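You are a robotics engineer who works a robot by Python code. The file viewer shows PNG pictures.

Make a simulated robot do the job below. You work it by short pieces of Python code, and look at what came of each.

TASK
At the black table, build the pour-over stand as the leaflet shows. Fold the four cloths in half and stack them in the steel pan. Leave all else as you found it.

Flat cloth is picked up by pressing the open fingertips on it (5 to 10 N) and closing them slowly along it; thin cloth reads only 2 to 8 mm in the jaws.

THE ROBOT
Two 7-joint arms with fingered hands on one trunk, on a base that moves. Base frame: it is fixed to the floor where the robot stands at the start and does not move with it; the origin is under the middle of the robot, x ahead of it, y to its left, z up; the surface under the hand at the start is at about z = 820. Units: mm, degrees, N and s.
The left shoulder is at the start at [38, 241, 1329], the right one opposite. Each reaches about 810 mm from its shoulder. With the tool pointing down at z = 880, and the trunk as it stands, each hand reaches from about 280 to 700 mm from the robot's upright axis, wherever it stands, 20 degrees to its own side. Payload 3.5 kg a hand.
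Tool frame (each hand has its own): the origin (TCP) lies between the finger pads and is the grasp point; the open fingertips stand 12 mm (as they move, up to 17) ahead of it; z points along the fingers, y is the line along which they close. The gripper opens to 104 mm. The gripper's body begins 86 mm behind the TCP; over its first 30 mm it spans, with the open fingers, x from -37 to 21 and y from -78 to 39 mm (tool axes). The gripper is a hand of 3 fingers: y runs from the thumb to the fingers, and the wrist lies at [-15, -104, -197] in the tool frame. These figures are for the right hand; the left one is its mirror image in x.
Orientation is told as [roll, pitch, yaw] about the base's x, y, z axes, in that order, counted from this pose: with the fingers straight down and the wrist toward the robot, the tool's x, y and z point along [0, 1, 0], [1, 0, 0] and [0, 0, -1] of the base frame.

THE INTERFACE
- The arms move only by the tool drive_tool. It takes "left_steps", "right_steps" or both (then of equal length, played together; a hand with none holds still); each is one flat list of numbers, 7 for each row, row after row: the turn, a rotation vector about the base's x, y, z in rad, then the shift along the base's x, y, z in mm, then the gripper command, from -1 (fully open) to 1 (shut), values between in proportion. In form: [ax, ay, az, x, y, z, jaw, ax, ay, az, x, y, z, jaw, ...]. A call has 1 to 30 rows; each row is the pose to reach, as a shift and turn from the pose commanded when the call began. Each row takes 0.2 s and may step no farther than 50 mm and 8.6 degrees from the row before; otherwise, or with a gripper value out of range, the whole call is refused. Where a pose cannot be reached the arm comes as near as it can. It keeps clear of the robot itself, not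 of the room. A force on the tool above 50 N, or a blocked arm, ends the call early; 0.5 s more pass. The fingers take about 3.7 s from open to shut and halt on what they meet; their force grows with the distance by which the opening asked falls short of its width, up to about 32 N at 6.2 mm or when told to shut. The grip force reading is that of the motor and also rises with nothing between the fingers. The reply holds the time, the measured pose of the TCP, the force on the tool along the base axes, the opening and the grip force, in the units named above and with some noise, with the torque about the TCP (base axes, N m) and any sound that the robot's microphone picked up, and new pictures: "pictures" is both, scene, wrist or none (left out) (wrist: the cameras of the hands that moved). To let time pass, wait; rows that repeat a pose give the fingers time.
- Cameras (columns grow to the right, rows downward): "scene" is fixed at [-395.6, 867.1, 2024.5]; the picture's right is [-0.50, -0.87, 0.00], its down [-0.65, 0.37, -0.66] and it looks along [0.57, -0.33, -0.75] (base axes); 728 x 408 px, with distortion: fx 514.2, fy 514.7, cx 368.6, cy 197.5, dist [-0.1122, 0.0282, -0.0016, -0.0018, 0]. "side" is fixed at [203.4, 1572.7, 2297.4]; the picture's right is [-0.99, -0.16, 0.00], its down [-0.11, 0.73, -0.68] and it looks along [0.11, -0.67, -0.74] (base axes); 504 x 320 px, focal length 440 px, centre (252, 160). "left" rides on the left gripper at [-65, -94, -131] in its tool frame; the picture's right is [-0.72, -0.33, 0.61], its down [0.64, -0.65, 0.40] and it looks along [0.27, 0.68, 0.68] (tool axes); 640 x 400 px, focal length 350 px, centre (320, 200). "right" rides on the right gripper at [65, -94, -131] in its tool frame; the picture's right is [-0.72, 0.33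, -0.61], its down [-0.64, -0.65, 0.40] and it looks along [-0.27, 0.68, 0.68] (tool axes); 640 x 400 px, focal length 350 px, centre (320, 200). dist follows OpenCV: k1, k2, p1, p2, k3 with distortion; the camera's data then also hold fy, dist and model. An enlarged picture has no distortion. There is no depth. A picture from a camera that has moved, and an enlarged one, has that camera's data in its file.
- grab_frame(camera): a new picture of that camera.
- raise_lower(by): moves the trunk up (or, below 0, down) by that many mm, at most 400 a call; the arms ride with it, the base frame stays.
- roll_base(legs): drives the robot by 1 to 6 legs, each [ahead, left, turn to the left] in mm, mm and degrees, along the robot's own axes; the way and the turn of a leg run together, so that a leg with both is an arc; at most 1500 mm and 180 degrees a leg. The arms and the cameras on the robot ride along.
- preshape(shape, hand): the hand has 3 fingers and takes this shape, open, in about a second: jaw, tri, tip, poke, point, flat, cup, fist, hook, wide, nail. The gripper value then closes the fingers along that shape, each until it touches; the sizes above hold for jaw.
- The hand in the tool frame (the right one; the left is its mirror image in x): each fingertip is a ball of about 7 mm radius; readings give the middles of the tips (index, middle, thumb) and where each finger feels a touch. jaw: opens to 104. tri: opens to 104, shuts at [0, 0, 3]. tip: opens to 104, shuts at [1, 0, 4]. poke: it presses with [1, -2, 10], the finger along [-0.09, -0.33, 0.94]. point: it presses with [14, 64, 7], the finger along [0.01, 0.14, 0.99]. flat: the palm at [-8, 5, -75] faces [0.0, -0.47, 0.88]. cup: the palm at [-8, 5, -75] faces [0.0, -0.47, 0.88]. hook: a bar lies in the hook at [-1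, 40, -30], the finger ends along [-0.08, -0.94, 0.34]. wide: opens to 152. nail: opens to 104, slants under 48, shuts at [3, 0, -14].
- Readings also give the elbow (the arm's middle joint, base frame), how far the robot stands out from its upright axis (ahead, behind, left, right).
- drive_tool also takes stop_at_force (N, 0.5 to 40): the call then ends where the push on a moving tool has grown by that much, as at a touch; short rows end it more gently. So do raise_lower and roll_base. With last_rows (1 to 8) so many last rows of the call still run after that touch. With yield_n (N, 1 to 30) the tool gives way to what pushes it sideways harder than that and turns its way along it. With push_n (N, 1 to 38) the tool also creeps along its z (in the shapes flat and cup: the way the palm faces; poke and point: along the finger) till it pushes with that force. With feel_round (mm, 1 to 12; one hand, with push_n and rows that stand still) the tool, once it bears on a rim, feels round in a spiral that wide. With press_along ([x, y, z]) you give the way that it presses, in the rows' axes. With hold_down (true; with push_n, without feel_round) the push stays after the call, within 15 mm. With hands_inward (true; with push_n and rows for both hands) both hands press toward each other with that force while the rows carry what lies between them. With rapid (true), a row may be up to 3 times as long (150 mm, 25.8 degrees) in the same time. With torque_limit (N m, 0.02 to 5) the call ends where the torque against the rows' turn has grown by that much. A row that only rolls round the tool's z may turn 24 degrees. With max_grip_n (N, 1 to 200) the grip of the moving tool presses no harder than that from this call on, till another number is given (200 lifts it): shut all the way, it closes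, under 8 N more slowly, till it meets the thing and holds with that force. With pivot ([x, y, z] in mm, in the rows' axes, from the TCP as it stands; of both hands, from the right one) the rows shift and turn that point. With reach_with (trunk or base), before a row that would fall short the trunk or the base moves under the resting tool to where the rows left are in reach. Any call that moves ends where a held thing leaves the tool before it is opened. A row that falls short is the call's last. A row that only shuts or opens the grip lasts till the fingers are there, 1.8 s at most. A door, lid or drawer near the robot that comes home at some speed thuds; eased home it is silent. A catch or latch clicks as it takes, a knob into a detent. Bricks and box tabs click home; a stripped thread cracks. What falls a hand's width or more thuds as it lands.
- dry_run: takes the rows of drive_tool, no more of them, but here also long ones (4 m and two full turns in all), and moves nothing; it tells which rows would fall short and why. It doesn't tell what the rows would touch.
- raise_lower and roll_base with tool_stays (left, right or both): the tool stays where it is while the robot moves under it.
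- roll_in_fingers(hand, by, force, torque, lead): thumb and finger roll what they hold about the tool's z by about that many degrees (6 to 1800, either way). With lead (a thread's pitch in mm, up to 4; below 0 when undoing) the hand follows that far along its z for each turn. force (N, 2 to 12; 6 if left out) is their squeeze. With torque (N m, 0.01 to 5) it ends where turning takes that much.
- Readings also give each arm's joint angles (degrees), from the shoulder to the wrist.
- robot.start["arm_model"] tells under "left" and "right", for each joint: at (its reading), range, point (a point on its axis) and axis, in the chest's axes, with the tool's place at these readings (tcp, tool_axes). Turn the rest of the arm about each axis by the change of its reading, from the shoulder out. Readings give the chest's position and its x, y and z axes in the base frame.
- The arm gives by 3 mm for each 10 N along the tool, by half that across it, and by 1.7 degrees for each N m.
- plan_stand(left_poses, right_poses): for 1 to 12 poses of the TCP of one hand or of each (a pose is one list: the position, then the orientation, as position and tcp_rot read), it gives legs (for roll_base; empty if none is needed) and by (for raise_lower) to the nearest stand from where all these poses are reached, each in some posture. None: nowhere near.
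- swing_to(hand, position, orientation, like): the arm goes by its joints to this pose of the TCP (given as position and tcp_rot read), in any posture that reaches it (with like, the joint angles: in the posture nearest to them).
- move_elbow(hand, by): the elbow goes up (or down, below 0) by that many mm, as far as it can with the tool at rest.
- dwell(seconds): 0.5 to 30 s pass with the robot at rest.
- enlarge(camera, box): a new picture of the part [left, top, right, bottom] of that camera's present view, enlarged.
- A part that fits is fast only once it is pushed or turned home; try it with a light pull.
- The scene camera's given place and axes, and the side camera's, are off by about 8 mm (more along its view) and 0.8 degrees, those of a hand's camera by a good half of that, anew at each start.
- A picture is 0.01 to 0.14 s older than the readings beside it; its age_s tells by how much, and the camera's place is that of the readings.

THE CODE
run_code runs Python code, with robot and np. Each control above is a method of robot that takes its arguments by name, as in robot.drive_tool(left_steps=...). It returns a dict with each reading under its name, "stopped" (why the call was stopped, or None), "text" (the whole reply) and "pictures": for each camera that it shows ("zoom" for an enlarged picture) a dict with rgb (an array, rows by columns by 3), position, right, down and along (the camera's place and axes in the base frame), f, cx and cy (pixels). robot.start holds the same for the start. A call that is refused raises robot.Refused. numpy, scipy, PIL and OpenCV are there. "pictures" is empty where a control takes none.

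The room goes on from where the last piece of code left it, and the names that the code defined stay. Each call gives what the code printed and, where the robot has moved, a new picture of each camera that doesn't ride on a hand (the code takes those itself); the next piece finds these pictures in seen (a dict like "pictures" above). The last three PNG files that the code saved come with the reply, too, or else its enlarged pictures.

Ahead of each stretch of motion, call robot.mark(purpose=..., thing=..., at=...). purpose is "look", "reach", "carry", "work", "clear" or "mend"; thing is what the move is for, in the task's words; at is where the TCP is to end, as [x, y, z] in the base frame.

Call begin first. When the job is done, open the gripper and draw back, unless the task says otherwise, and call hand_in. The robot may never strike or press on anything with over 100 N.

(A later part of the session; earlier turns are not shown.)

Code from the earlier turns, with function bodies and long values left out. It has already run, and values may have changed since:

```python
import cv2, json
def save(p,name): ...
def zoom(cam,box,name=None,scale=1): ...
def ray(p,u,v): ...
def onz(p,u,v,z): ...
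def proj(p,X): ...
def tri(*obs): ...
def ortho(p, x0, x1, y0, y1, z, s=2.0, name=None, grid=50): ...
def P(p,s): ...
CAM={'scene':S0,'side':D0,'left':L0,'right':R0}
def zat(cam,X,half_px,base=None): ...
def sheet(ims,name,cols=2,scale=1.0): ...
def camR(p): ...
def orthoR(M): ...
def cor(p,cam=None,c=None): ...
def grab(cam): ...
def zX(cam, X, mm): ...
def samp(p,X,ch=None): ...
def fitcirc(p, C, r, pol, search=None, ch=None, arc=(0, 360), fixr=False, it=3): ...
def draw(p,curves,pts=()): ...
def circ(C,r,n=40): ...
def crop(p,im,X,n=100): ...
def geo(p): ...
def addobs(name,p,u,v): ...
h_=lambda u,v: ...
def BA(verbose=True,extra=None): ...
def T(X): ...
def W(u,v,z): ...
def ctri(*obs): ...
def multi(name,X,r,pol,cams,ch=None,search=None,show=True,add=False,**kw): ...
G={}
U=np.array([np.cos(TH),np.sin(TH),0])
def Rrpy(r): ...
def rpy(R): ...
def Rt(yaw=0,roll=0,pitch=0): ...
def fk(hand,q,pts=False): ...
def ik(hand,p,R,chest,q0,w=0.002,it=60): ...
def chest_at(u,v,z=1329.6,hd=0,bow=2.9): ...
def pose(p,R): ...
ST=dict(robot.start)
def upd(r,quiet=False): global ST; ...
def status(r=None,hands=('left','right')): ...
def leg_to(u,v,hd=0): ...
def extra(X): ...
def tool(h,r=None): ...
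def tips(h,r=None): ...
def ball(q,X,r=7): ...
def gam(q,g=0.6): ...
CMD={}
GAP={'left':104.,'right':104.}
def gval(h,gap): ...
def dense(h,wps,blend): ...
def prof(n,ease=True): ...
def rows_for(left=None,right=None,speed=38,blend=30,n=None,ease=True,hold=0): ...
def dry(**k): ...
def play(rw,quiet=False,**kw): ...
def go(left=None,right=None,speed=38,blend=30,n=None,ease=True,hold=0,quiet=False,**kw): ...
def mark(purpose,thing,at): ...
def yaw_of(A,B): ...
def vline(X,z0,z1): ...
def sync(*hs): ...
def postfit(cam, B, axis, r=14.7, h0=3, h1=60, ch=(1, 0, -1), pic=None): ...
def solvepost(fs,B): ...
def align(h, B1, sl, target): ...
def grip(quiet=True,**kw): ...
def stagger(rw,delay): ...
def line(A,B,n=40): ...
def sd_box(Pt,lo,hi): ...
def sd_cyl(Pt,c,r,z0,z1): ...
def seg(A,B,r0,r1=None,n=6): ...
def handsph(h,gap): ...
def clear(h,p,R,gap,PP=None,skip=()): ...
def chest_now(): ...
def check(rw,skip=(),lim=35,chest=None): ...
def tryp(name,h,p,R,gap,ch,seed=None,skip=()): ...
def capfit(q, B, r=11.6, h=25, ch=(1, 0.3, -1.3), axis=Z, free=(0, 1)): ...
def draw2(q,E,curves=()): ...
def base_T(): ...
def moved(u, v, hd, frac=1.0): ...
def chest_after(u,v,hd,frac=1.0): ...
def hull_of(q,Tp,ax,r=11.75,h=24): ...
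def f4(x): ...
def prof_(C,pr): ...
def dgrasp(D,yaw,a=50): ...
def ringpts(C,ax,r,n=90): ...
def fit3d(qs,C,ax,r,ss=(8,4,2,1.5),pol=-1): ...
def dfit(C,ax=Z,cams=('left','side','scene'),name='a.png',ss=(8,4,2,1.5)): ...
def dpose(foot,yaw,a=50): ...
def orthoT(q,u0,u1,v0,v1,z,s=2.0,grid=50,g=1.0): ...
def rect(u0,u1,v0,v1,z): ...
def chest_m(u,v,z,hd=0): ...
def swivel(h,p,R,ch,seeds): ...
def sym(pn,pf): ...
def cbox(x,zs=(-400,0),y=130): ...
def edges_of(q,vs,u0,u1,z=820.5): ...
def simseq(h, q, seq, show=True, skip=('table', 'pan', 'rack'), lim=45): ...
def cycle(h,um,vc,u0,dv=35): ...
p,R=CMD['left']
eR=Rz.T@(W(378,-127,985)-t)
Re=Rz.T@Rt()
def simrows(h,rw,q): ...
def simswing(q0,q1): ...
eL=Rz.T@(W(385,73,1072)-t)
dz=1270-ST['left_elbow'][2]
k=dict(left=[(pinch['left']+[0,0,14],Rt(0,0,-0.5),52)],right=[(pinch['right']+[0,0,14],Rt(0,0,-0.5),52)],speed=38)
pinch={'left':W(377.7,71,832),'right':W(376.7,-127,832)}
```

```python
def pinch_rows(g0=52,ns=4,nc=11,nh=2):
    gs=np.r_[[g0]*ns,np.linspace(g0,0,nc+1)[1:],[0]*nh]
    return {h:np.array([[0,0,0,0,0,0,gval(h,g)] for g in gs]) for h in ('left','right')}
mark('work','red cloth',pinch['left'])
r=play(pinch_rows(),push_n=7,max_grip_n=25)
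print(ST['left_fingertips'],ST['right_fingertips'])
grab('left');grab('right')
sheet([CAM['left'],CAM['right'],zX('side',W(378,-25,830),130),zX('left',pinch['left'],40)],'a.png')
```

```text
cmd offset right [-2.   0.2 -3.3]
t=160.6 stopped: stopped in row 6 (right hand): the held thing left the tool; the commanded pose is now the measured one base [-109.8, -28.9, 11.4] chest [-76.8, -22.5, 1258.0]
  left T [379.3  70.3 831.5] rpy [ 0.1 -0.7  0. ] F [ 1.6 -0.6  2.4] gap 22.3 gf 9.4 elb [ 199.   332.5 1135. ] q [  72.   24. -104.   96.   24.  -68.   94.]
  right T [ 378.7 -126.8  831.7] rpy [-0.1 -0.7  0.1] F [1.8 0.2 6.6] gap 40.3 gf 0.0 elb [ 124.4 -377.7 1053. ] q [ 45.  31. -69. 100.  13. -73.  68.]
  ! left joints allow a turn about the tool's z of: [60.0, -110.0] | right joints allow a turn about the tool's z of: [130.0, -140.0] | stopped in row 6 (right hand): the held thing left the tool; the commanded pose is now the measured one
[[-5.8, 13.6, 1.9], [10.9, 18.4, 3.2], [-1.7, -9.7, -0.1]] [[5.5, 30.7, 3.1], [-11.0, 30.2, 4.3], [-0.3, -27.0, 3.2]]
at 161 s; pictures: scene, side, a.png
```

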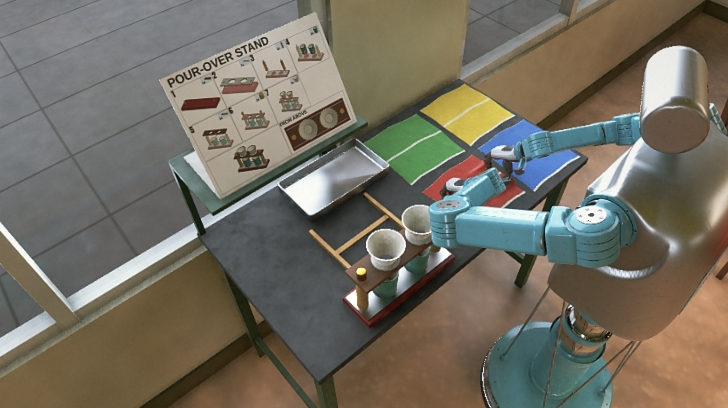

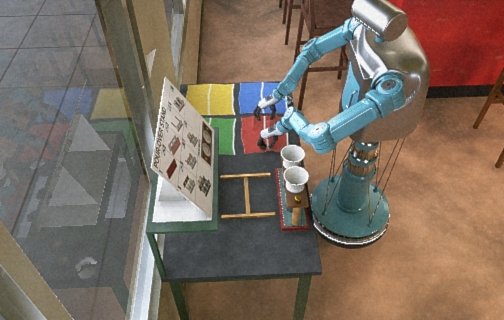

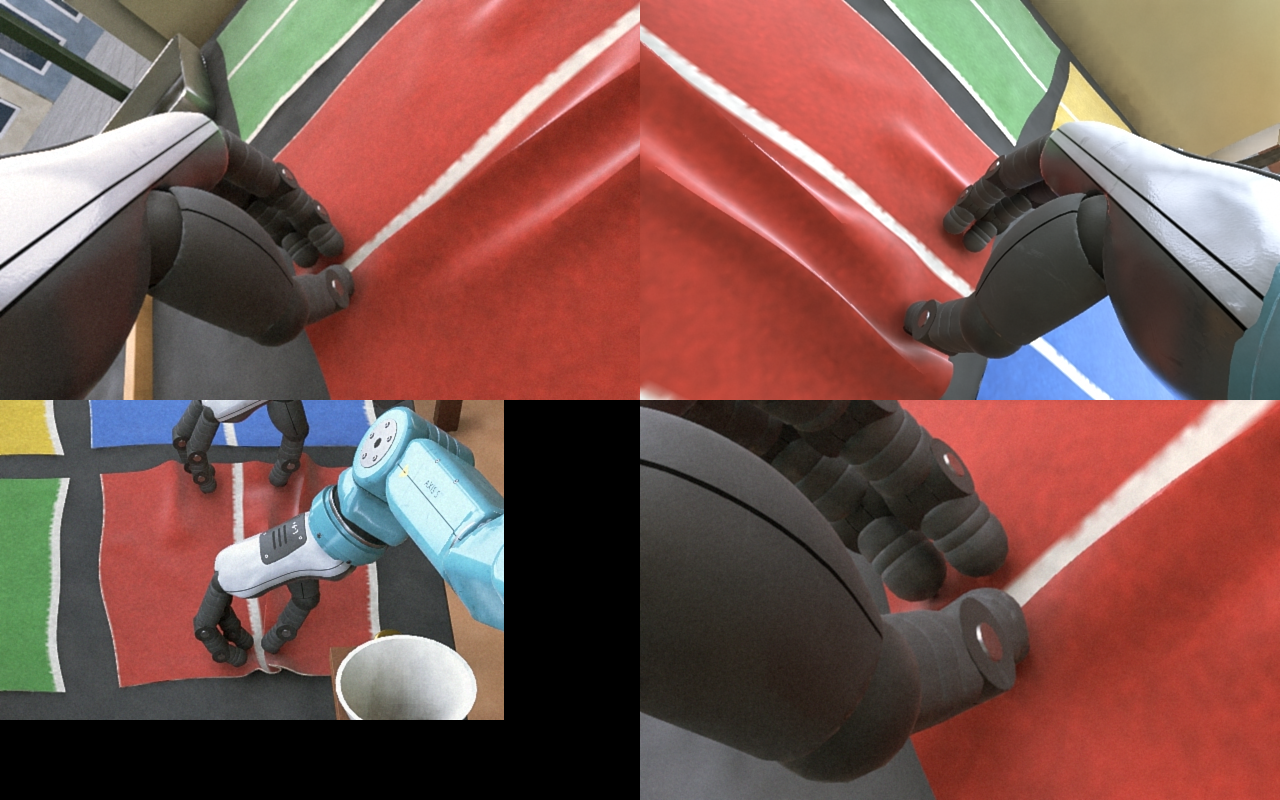

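```python
gs=np.r_[40,40,np.linspace(40,0,9)[1:],0,0]
rw={'left':np.array([[0,0,0,0,0,0,gval('left',min(g,15))] for g in gs]),'right':np.array([[0,0,0,0,0,0,gval('right',g)] for g in gs])}
r=play(rw,push_n=7)
print(ST['left_fingertips'],ST['right_fingertips'])
grab('left');grab('right')
sheet([CAM['left'],CAM['right'],zX('side',W(378,-25,830),130),zX('right',pinch['right'],40)],'a.png')
```

```text
cmd offset left [ 1.7  0.5 -2.5]
  cmd offset right [ 0.5 -0.1 -1.3]
t=161.9 stopped: stopped in row 1 (left hand): the held thing left the tool; the commanded pose is now the measured one base [-109.9, -28.9, 11.4] chest [-77.5, -22.7, 1258.0]
  left T [378.6  69.5 832.8] rpy [ 0.  -0.6  0. ] F [-1.1  0.9  7. ] gap 12.6 gf 0.1 elb [ 199.   332.5 1136. ] q [  72.   24. -104.   96.   24.  -68.   94.]
  right T [ 376.7 -127.1  829.4] rpy [-0.2 -0.6  0.2] F [-0.2  0.7  0.5] gap 22.0 gf 12.9 elb [ 123.2 -378.5 1052. ] q [ 44.  31. -69. 100.  13. -72.  68.]
  ! left joints allow a turn about the tool's z of: [60.0, -110.0] | right joints allow a turn about the tool's z of: [130.0, -140.0] | stopped in row 1 (left hand): the held thing left the tool; the commanded pose is now the measured one
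[[-6.4, 13.2, 3.8], [11.2, 13.8, 4.0], [-0.9, -12.9, 2.1]] [[6.2, 10.1, 0.5], [-11.3, 17.1, 2.3], [0.9, -5.0, -2.2]]
at 162 s; pictures: scene, side, a.png
```

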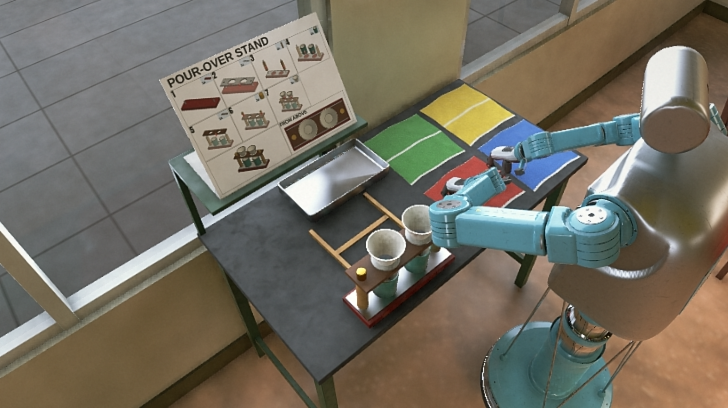

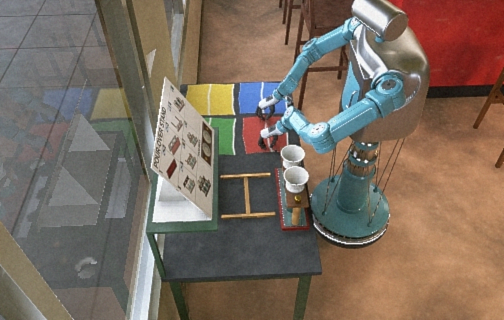

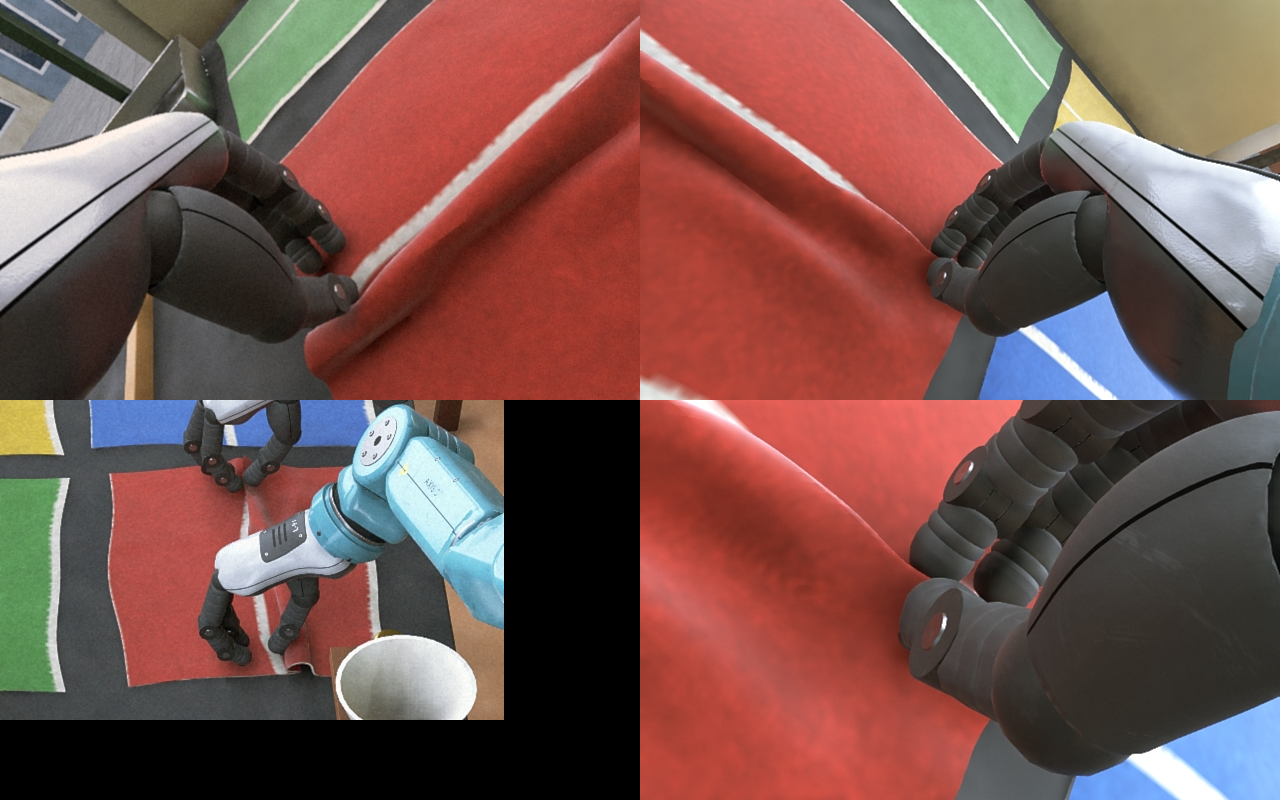

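```python
a1=zX('side',W(378,90,825),45); a2=zX('side',W(378,-140,825),45); a3=zX('left',W(372,70,825),55); a4=zX('scene',W(378,-25,825),130)
sheet([gam(a1,0.8),gam(a2,0.8),gam(a3,0.8),gam(a4,0.8)],'a.png')
sheet([orthoT(zX('side',W(375,-25,820),140),230,530,-180,130,820.5,2.4,grid=25)],'b.png',cols=1)
```

```text
at 162 s; pictures: a.png, b.png
```

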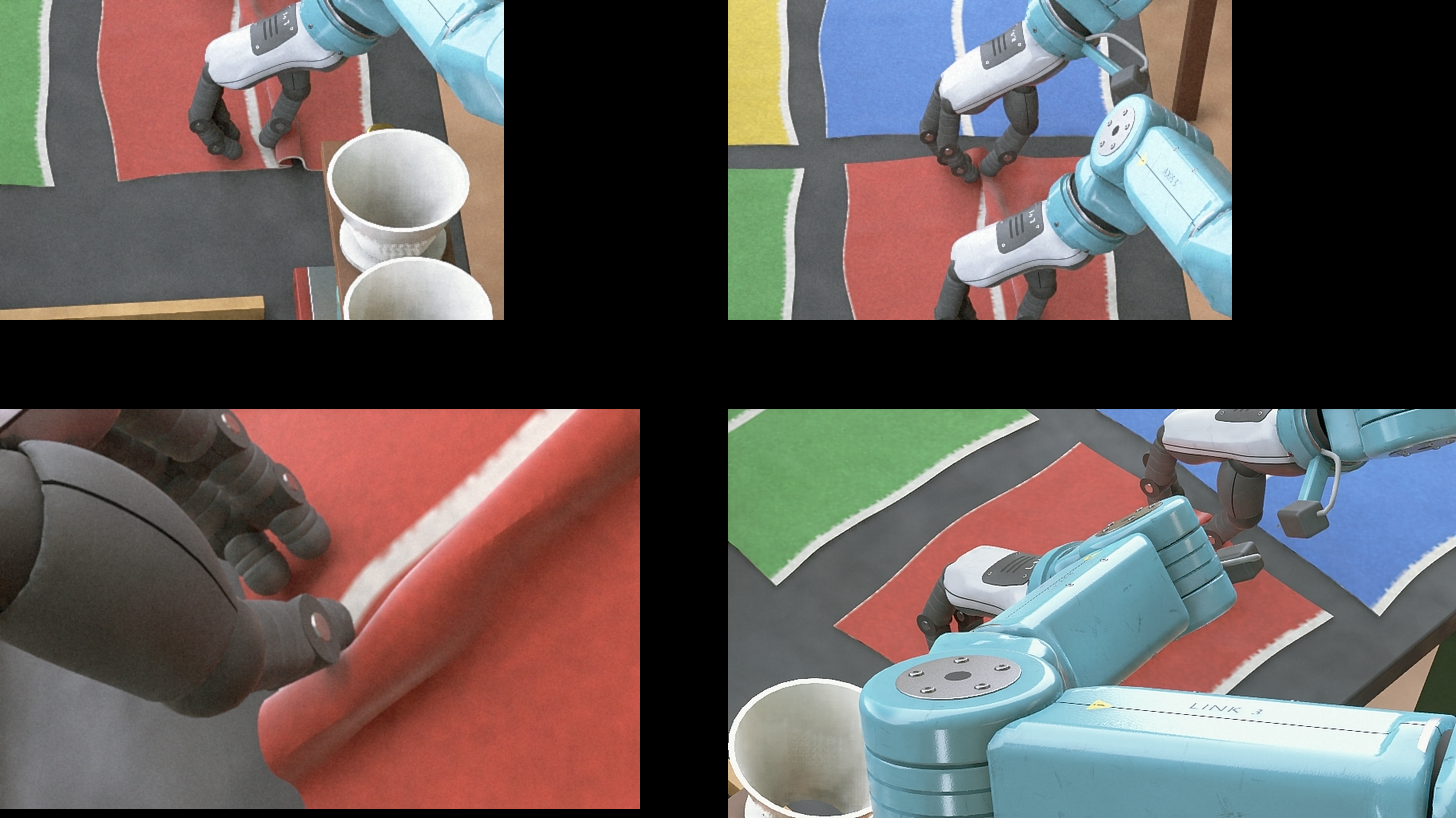

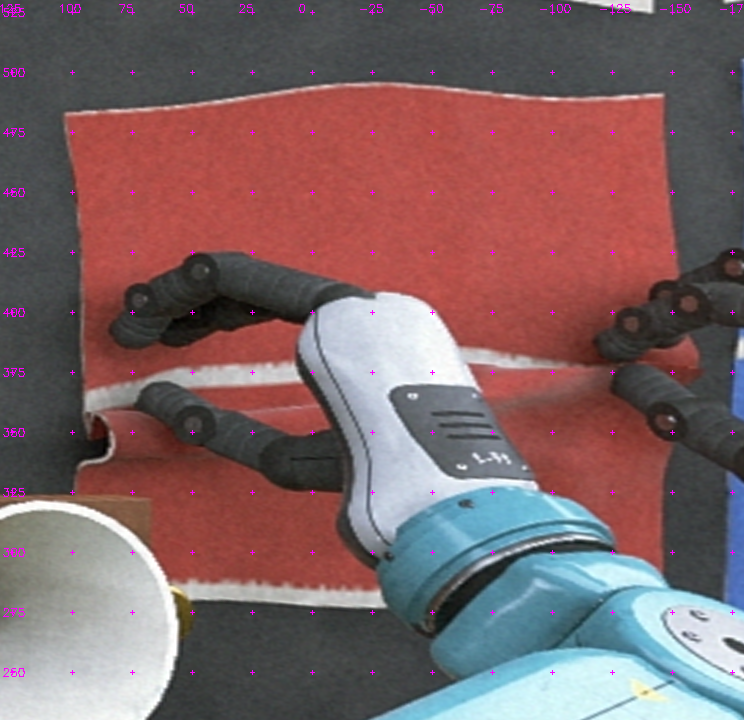

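```python
mark('mend','red cloth',W(416,70,832))
GAP['left']=15; GAP['right']=0
p,R=CMD['left']
r=go(left=[(p+38*U,None,None)],speed=10,push_n=5); status(hands=('right',))
print(ST['left_fingertips'],ST['right_fingertips'])
grab('left')
sheet([orthoT(zX('side',W(390,-25,820),150),230,560,-190,130,820.5,2.2,grid=25),CAM['left']],'b.png',cols=2)
```

```text
t=163.6 stopped: None base [-109.8, -28.9, 11.4] chest [-77.0, -22.6, 1257.9]
  left T [417.2  70.  832.9] rpy [ 0.1 -0.5  0. ] F [-0.6 -0.6  1.2] gap 15.8 gf 0.1 elb [ 204.5  319.1 1138. ] q [  72.   21. -102.   87.   28.  -62.   89.]
  ! left joints allow a turn about the tool's z of: [50.0, -90.0]
t=163.6 stopped: None base [-109.8, -28.9, 11.4] chest [-77.0, -22.6, 1257.9]
  right T [ 378.  -127.1  831.1] rpy [-0.2 -0.7  0.1] F [0.4 0.7 3.4] gap 10.1 gf 0.3 elb [ 124.2 -378.7 1052. ] q [ 45.  31. -69. 101.  13. -73.  68.]
  ! left joints allow a turn about the tool's z of: [50.0, -90.0]
[[-5.8, 15.3, 4.6], [11.2, 13.8, 4.0], [-0.4, -14.4, 1.1]] [[6.0, 10.9, 3.4], [-11.3, 13.3, 4.0], [-0.2, -8.4, 1.9]]
at 164 s; pictures: scene, side, b.png
```

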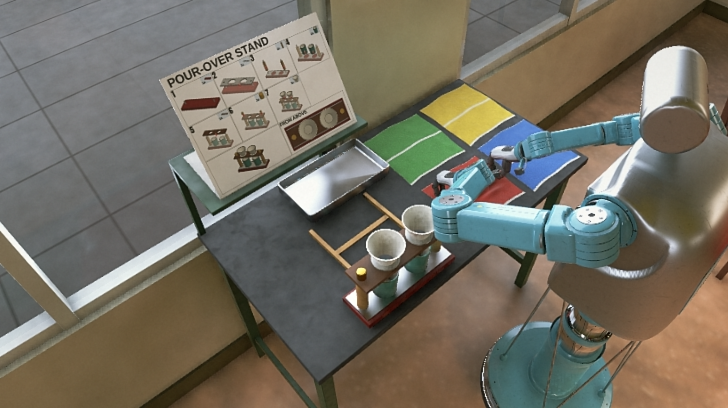

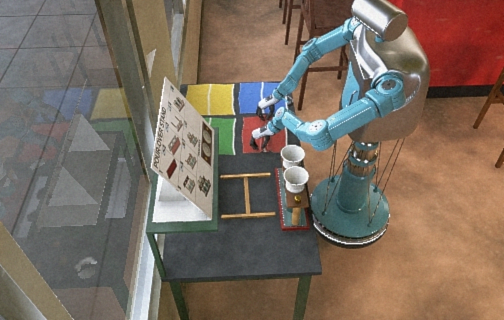

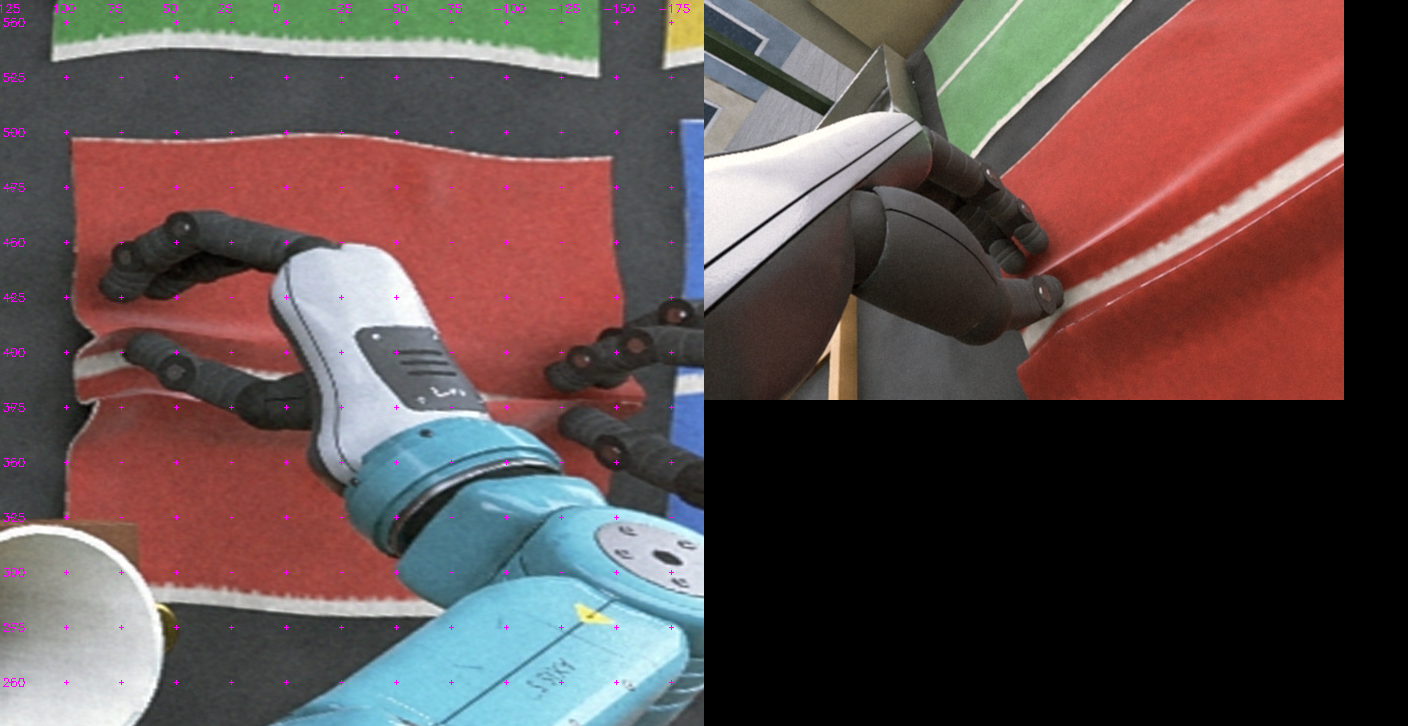

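```python
sync('left'); p,R=CMD['left']
mark('mend','red cloth',W(392,70,832))
r=go(left=[(W(414,70,850),None,30),(W(394,70,852),None,58)],n=6,hold=2,quiet=True)
print(ST['left_finger_gap'])
sheet([orthoT(zX('side',W(390,-25,820),150),230,560,-190,130,820.5,2.2,grid=25),grab('left')],'b.png',cols=2)
```

```text
55.8
at 166 s; pictures: scene, side, b.png
```

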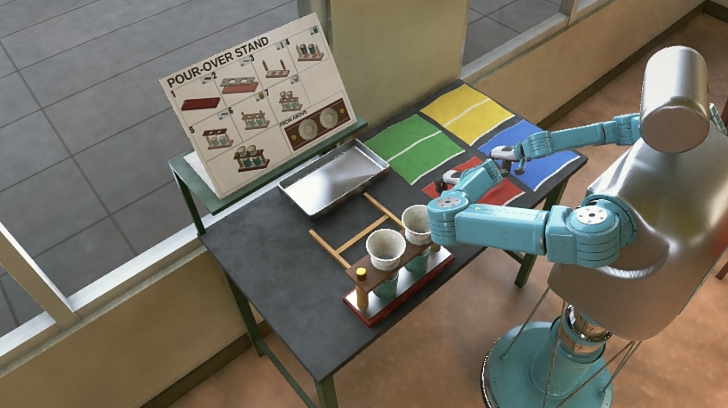

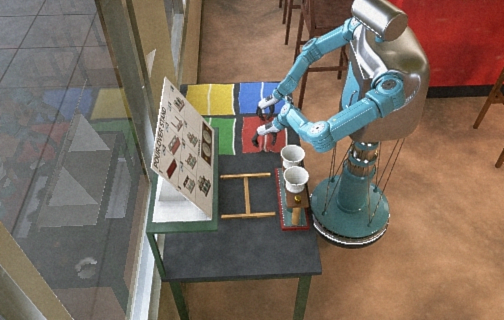

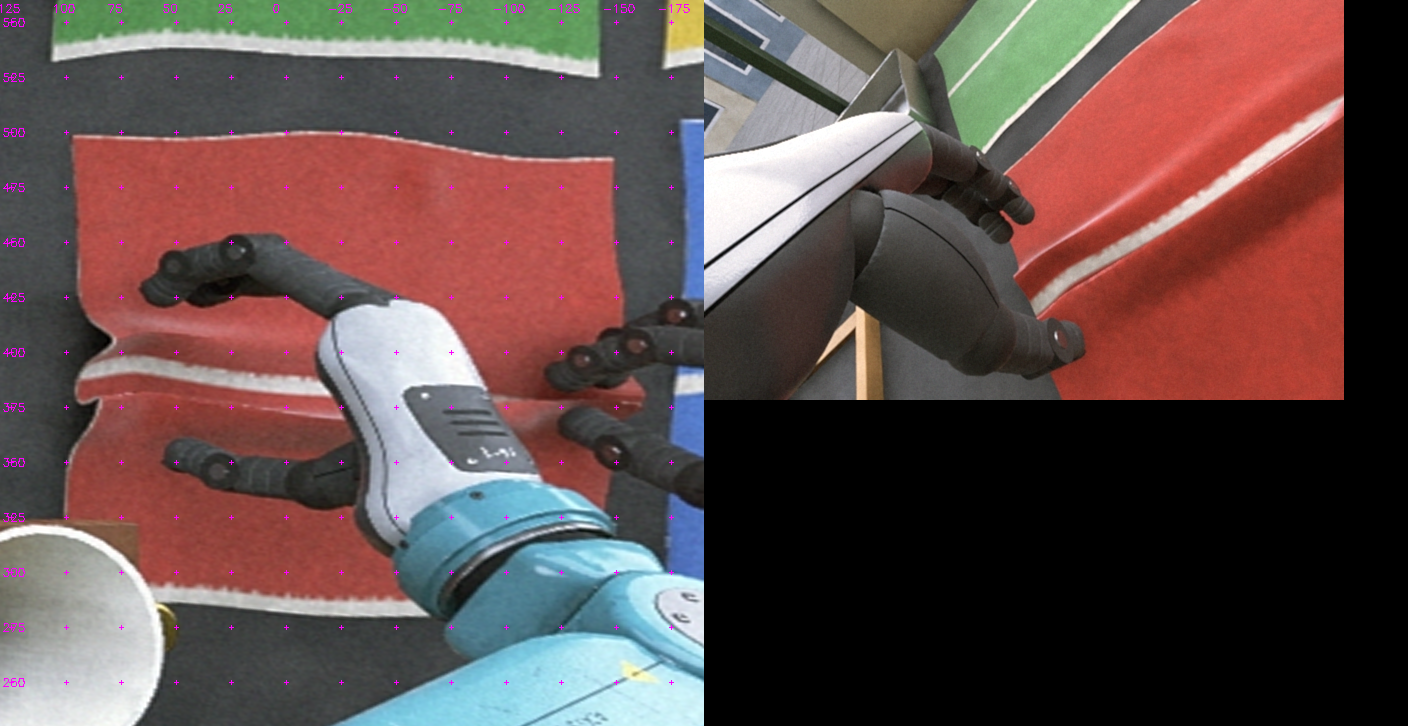

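```python
r=go(left=[(W(391,68,846),None,24),(W(391,68,836),None,24)],n=5,hold=2,quiet=True); print(ST['left_finger_gap'],ST['left_fingertips'])
sync('right')
rw={'left':np.array([[0,0,0,0,0,0,gval('left',g)] for g in (24,24,24,0,0,0)]),'right':np.array([[0,0,0,0,0,0,gval('right',g)] for g in (10,10,10,0,0,0)])}
r=play(rw,push_n=6)
print(ST['left_fingertips'],ST['right_fingertips'])
grab('left');grab('right')
sheet([orthoT(zX('side',W(390,-25,820),150),230,560,-190,130,820.5,2.2,grid=25)],'b.png',cols=1)
sheet([gam(zX('left',W(391,68,826),45),0.8),gam(zX('right',W(378,-127,826),45),0.8)],'a.png')
```

```text
13.7 [[-4.5, 7.9, 2.0], [11.0, 12.8, 2.9], [-0.4, -7.0, 0.1]]
  cmd offset right [-0.9 -0.1 -2.4]
  cmd offset left [-0.3  0.1 -3.3]
  cmd offset right [ 0.2 -1.1 -3.1]
t=170.2 stopped: None base [-109.8, -28.9, 11.4] chest [-77.9, -22.6, 1258.5]
  left T [391.9  68.4 831.9] rpy [ 0.  -0.8  0.1] F [0.  0.1 7.2] gap 2.9 gf 25.0 elb [ 199.   327.4 1134. ] q [  71.   23. -103.   93.   25.  -66.   92.]
  right T [ 377.  -126.1  832.1] rpy [ 0.  -0.6  0.2] F [-1.3  1.   5.6] gap 0.0 gf 24.9 elb [ 123.2 -378.5 1053. ] q [ 45.  31. -69. 101.  13. -73.  68.]
  ! left joints allow a turn about the tool's z of: [60.0, -100.0] | right joints allow a turn about the tool's z of: [130.0, -140.0]
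[[-5.3, 5.1, 2.3], [10.4, 3.9, 1.6], [2.4, 0.9, -0.9]] [[5.9, 5.4, 4.1], [-10.8, 5.7, 3.1], [-0.9, -5.7, 2.9]]
at 170 s; pictures: scene, side, b.png, a.png
```

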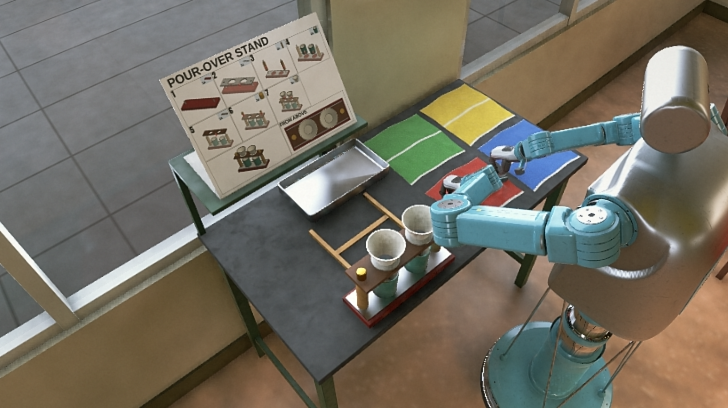

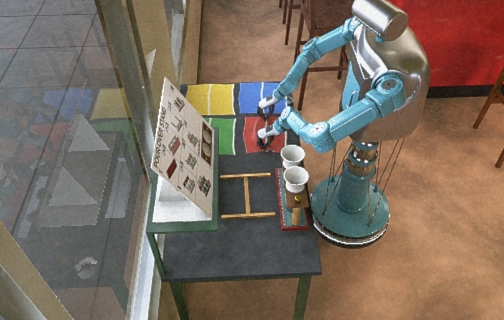

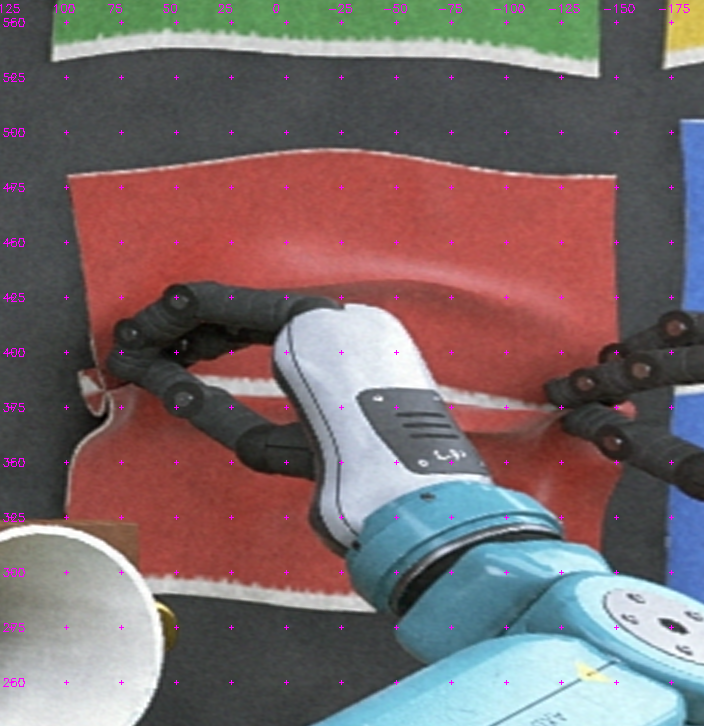

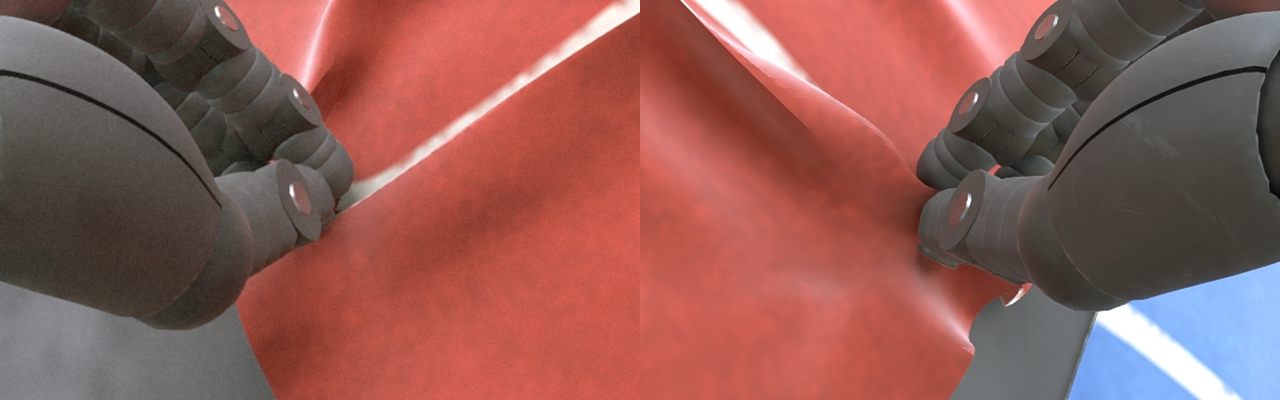

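```python
mark('work','red cloth',W(385,68,960))
r=go(left=[(W(388,68,878),None,0)],right=[(W(381,-126,878),None,0)],speed=10)
print(ST['left_fingertips'],ST['right_fingertips'])
grab('left');grab('right')
sheet([CAM['left'],CAM['right'],zX('side',W(385,-25,850),130),zX('scene',W(385,-25,850),130)],'a.png')
```

```text
t=171.5 stopped: stopped in row 4 (left hand): the held thing left the tool; the commanded pose is now the measured one base [-109.8, -28.9, 11.4] chest [-76.9, -22.6, 1258.4]
  left T [389.3  67.3 857.1] rpy [ 0.1 -0.6  0. ] F [ 0.3 -0.3  0.1] gap 0.0 gf 23.0 elb [ 201.4  334.  1145. ] q [  73.   24. -101.   97.   27.  -69.   91.]
  right T [ 379.6 -126.3  857.4] rpy [-0.2 -0.5  0.2] F [-0.6  0.4  0. ] gap 0.0 gf 24.5 elb [ 128.9 -380.6 1060. ] q [ 46.  31. -68. 104.  15. -76.  67.]
  ! left joints allow a turn about the tool's z of: [50.0, -110.0] | right joints allow a turn about the tool's z of: [60.0, -150.0] | stopped in row 4 (left hand): the held thing left the tool; the commanded pose is now the measured one
[[-5.8, 5.3, 4.1], [10.4, 3.9, 1.6], [2.4, 0.9, -0.9]] [[5.8, 4.1, 3.2], [-10.8, 5.7, 3.1], [-2.4, -4.9, 3.3]]
at 172 s; pictures: scene, side, a.png
```

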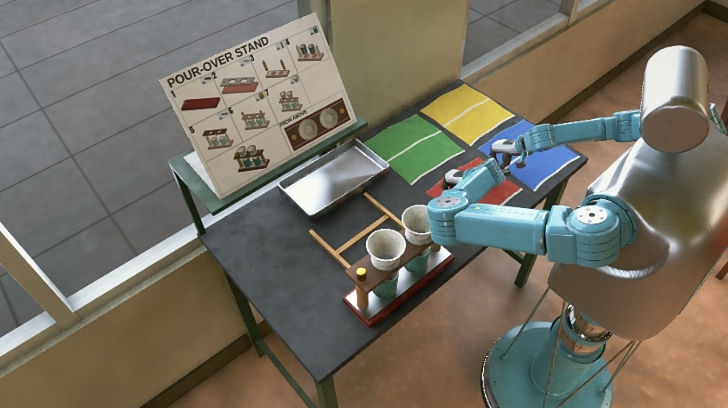

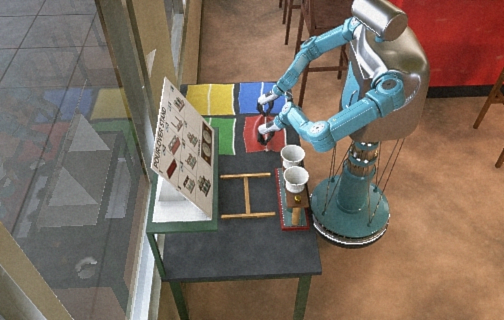

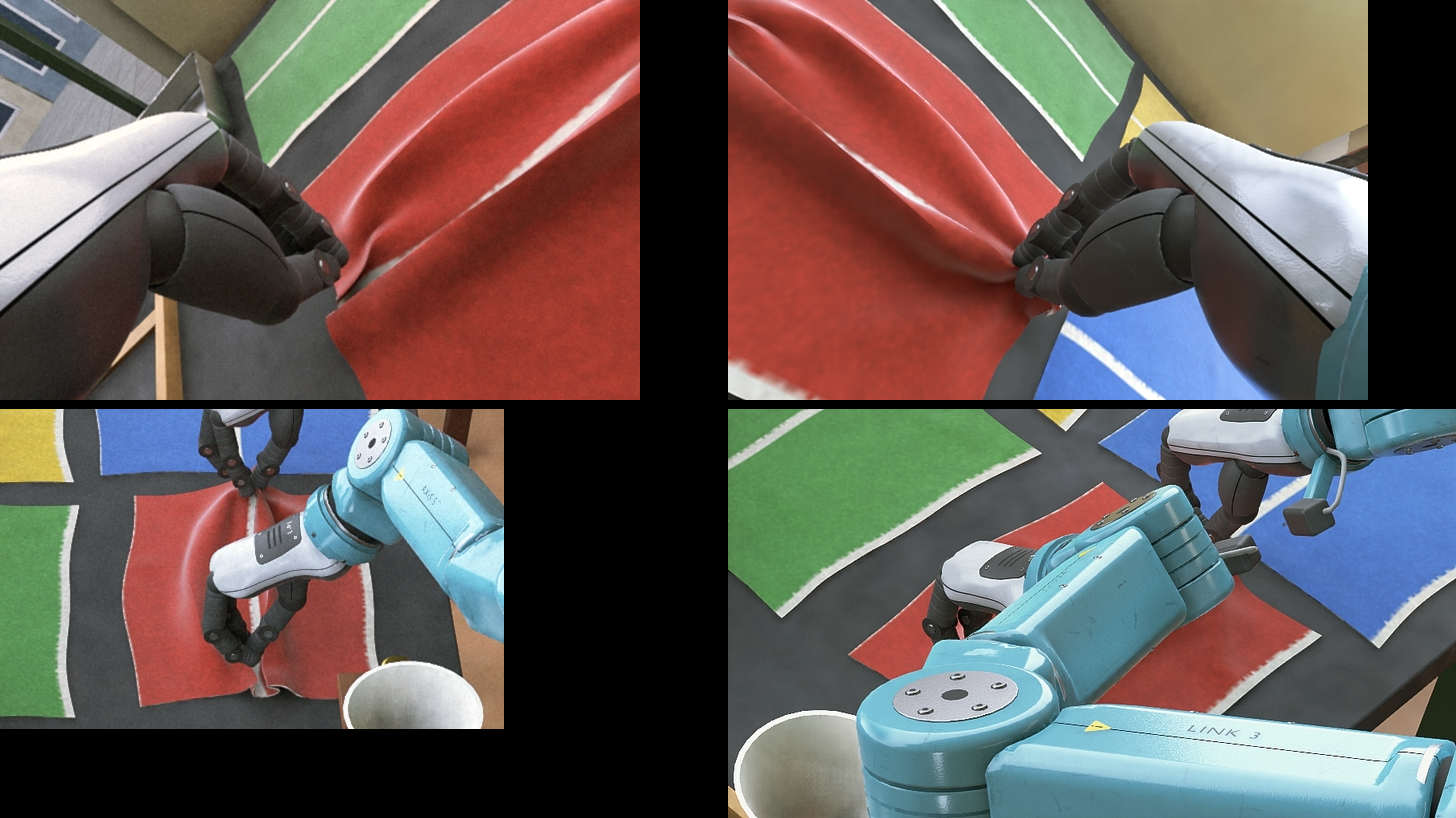

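```python
a1=zX('left',W(389,67,840),45); a2=zX('right',W(380,-126,840),45); a3=zX('side',W(389,70,840),45)
a3c=cv2.resize(crop(a3,gam(a3,0.8),W(389,70,840),80),(480,480),interpolation=cv2.INTER_CUBIC)
a4=zX('side',W(380,-126,840),45); a4c=cv2.resize(crop(a4,gam(a4,0.8),W(380,-126,840),80),(480,480),interpolation=cv2.INTER_CUBIC)
sheet([gam(a1,0.8),gam(a2,0.8),a3c,a4c],'a.png')
```

```text
at 172 s; pictures: a.png
```

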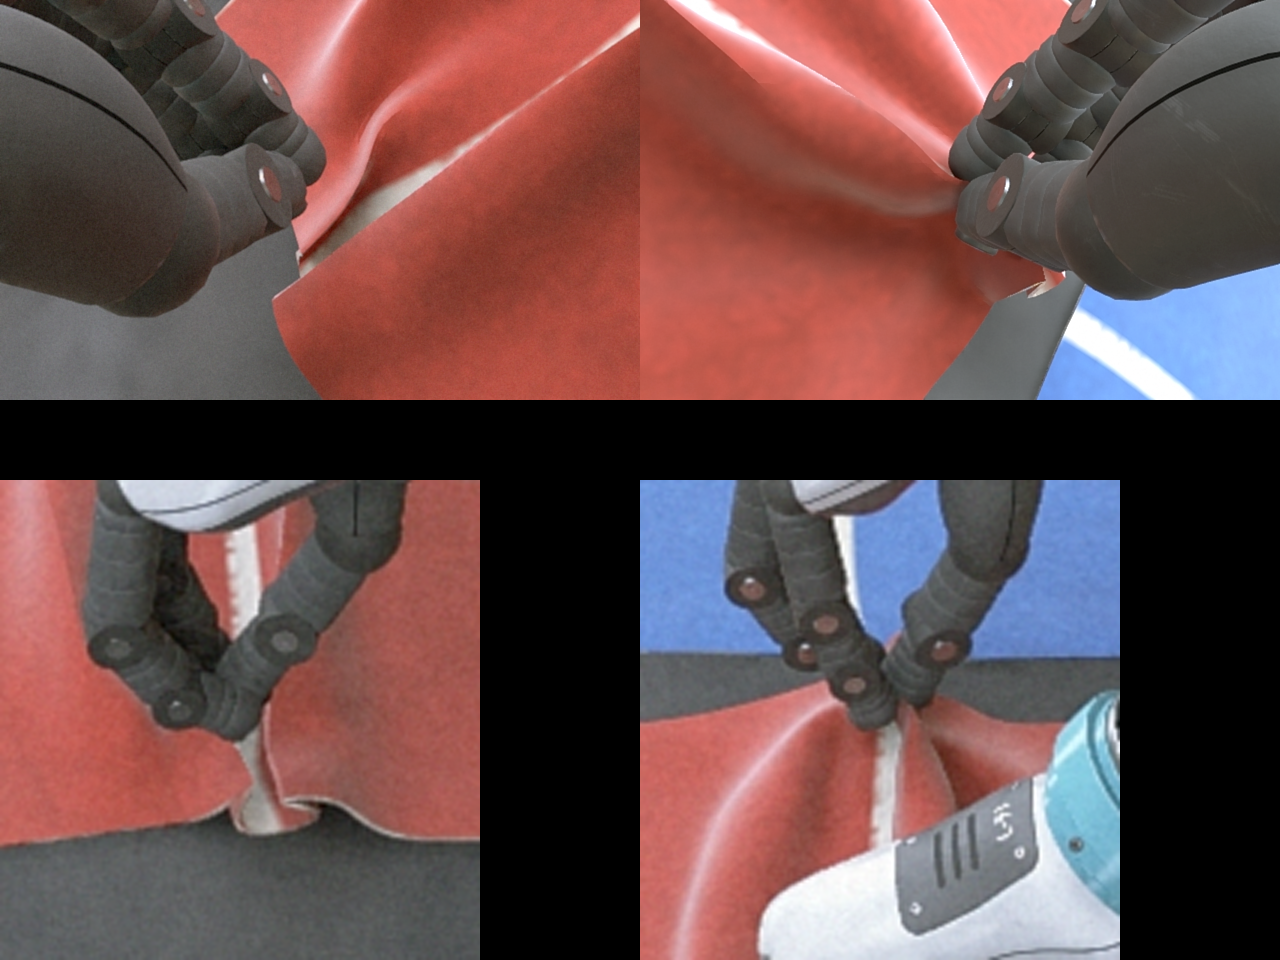

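```python
o=orthoT(zX('side',W(390,-25,820),150),230,560,-190,130,820.5,2.2,grid=25)
mark('mend','red cloth',W(385,70,832))
GAP['left']=0; GAP['right']=0
grip(left=44)
r=go(left=[(W(385,70,836),Rt(0,0,-0.5),44)],speed=12,quiet=True); print(ST['left_finger_gap'],ST['left_fingertips'])
r=play({'left':np.array([[0,0,0,0,0,0,gval('left',g)] for g in (44,44,44,104,104)])},push_n=6); print(ST['left_fingertips'])
sheet([o,orthoT(zX('side',W(390,-25,820),150),230,560,-190,130,820.5,2.2,grid=25)],'b.png',cols=2)
```

```text
grip {'left': (45.0, 0.1, None)} t 172.9
44.6 [[-5.9, 28.0, 3.9], [11.5, 29.9, 3.9], [-0.1, -29.1, 2.7]]
  cmd offset left [-2.  -0.3 -3. ]
t=176.1 stopped: None base [-109.8, -28.9, 11.4] chest [-77.2, -22.7, 1258.5]
  left T [387.2  69.7 830.5] rpy [ 0.1 -1.   0. ] F [ 1.8 -0.2  6.9] gap 96.5 gf 0.1 elb [ 195.7  331.1 1129. ] q [  70.   24. -102.   94.   23.  -67.   92.]
  ! left joints allow a turn about the tool's z of: [60.0, -100.0]
[[-6.3, 58.4, 2.9], [11.4, 62.5, 3.9], [-0.3, -61.3, 0.7]]
at 176 s; pictures: scene, side, b.png
```

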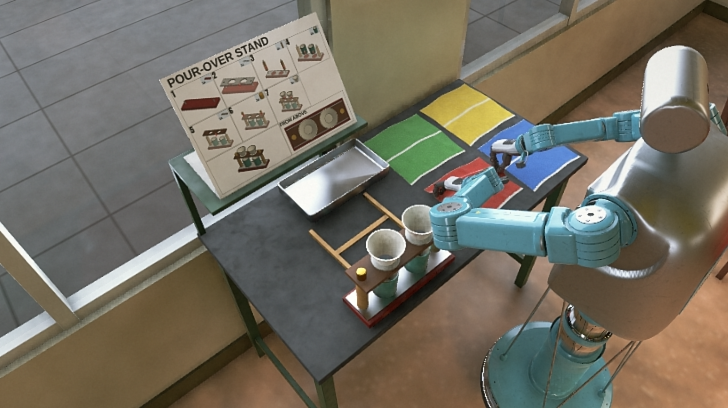

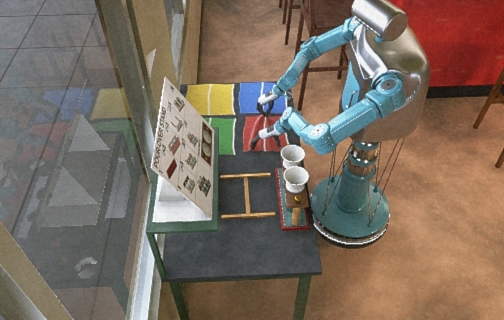

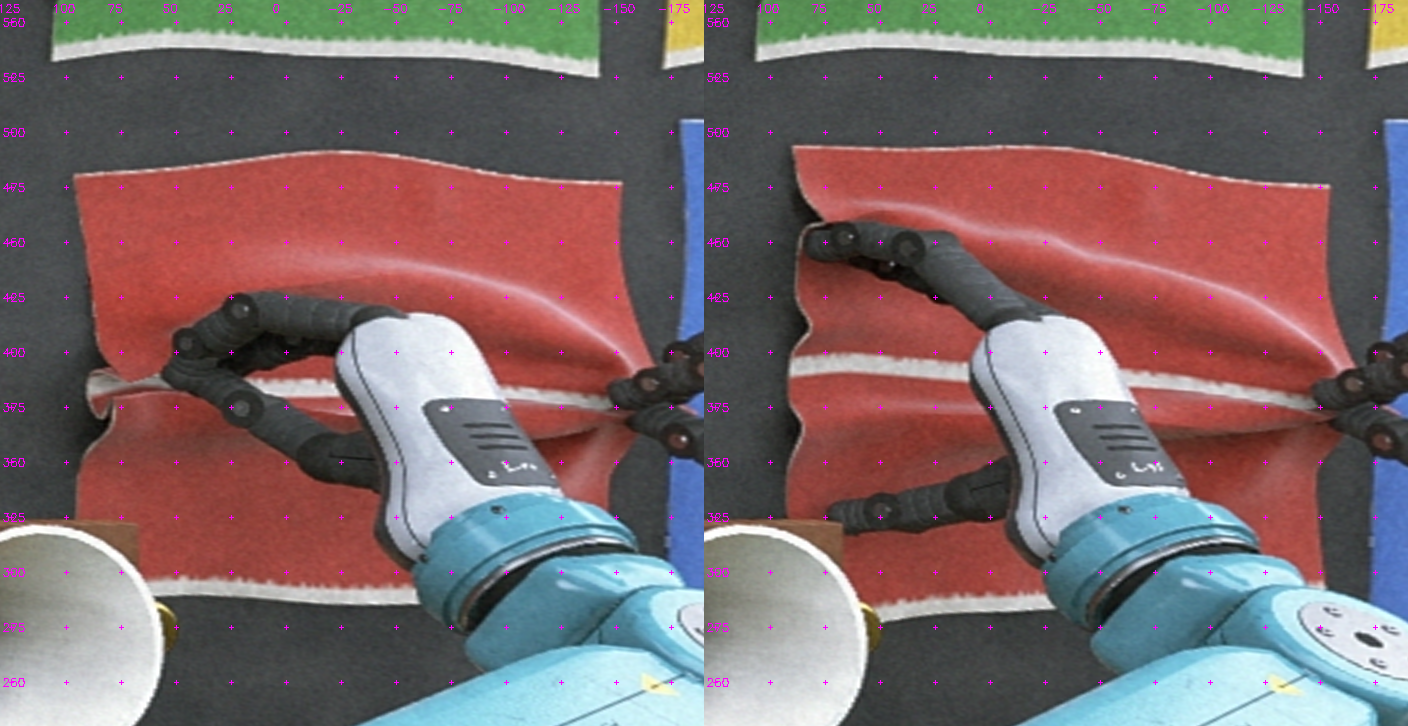

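```python
r=go(left=[(W(388,66,856),Rt(0,0,-0.5),104)],speed=14,quiet=True)
grip(left=46)
r=go(left=[(W(388,62,836),None,46)],speed=12,quiet=True); print(ST['left_finger_gap'],ST['left_fingertips'])
o=orthoT(zX('side',W(390,-25,820),150),230,560,-190,130,820.5,2.2,grid=25)
r=play({'left':np.array([[0,0,0,0,0,0,gval('left',g)] for g in (46,46,46,46,0,0)])},push_n=6,max_grip_n=20); print(ST['left_fingertips'])
grab('left')
sheet([o,orthoT(zX('side',W(390,-25,820),150),230,560,-190,130,820.5,2.2,grid=25)],'b.png',cols=2)
sheet([gam(zX('left',W(388,62,826),45),0.8)],'a.png',cols=1)
```

```text
grip {'left': (46.1, 0.0, None)} t 181.3
45.7 [[-5.6, 30.8, 4.5], [12.3, 29.8, 4.0], [-0.4, -30.6, 3.1]]
t=186.7 stopped: stopped in row 6 (left hand): the held thing left the tool; the commanded pose is now the measured one base [-109.9, -28.9, 11.4] chest [-77.0, -22.7, 1258.4]
  left T [388.4  61.8 832.1] rpy [-0.1 -0.2  0.1] F [ 0.8 -0.1  1.5] gap 1.1 gf 20.4 elb [ 196.5  324.8 1126. ] q [  69.   23. -100.   93.   25.  -68.   90.]
  ! left joints allow a turn about the tool's z of: [50.0, -100.0] | stopped in row 6 (left hand): the held thing left the tool; the commanded pose is now the measured one
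[[-6.7, 0.9, 1.3], [11.1, 12.3, 3.2], [1.9, 8.6, -2.4]]
at 187 s; pictures: scene, side, b.png, a.png
```

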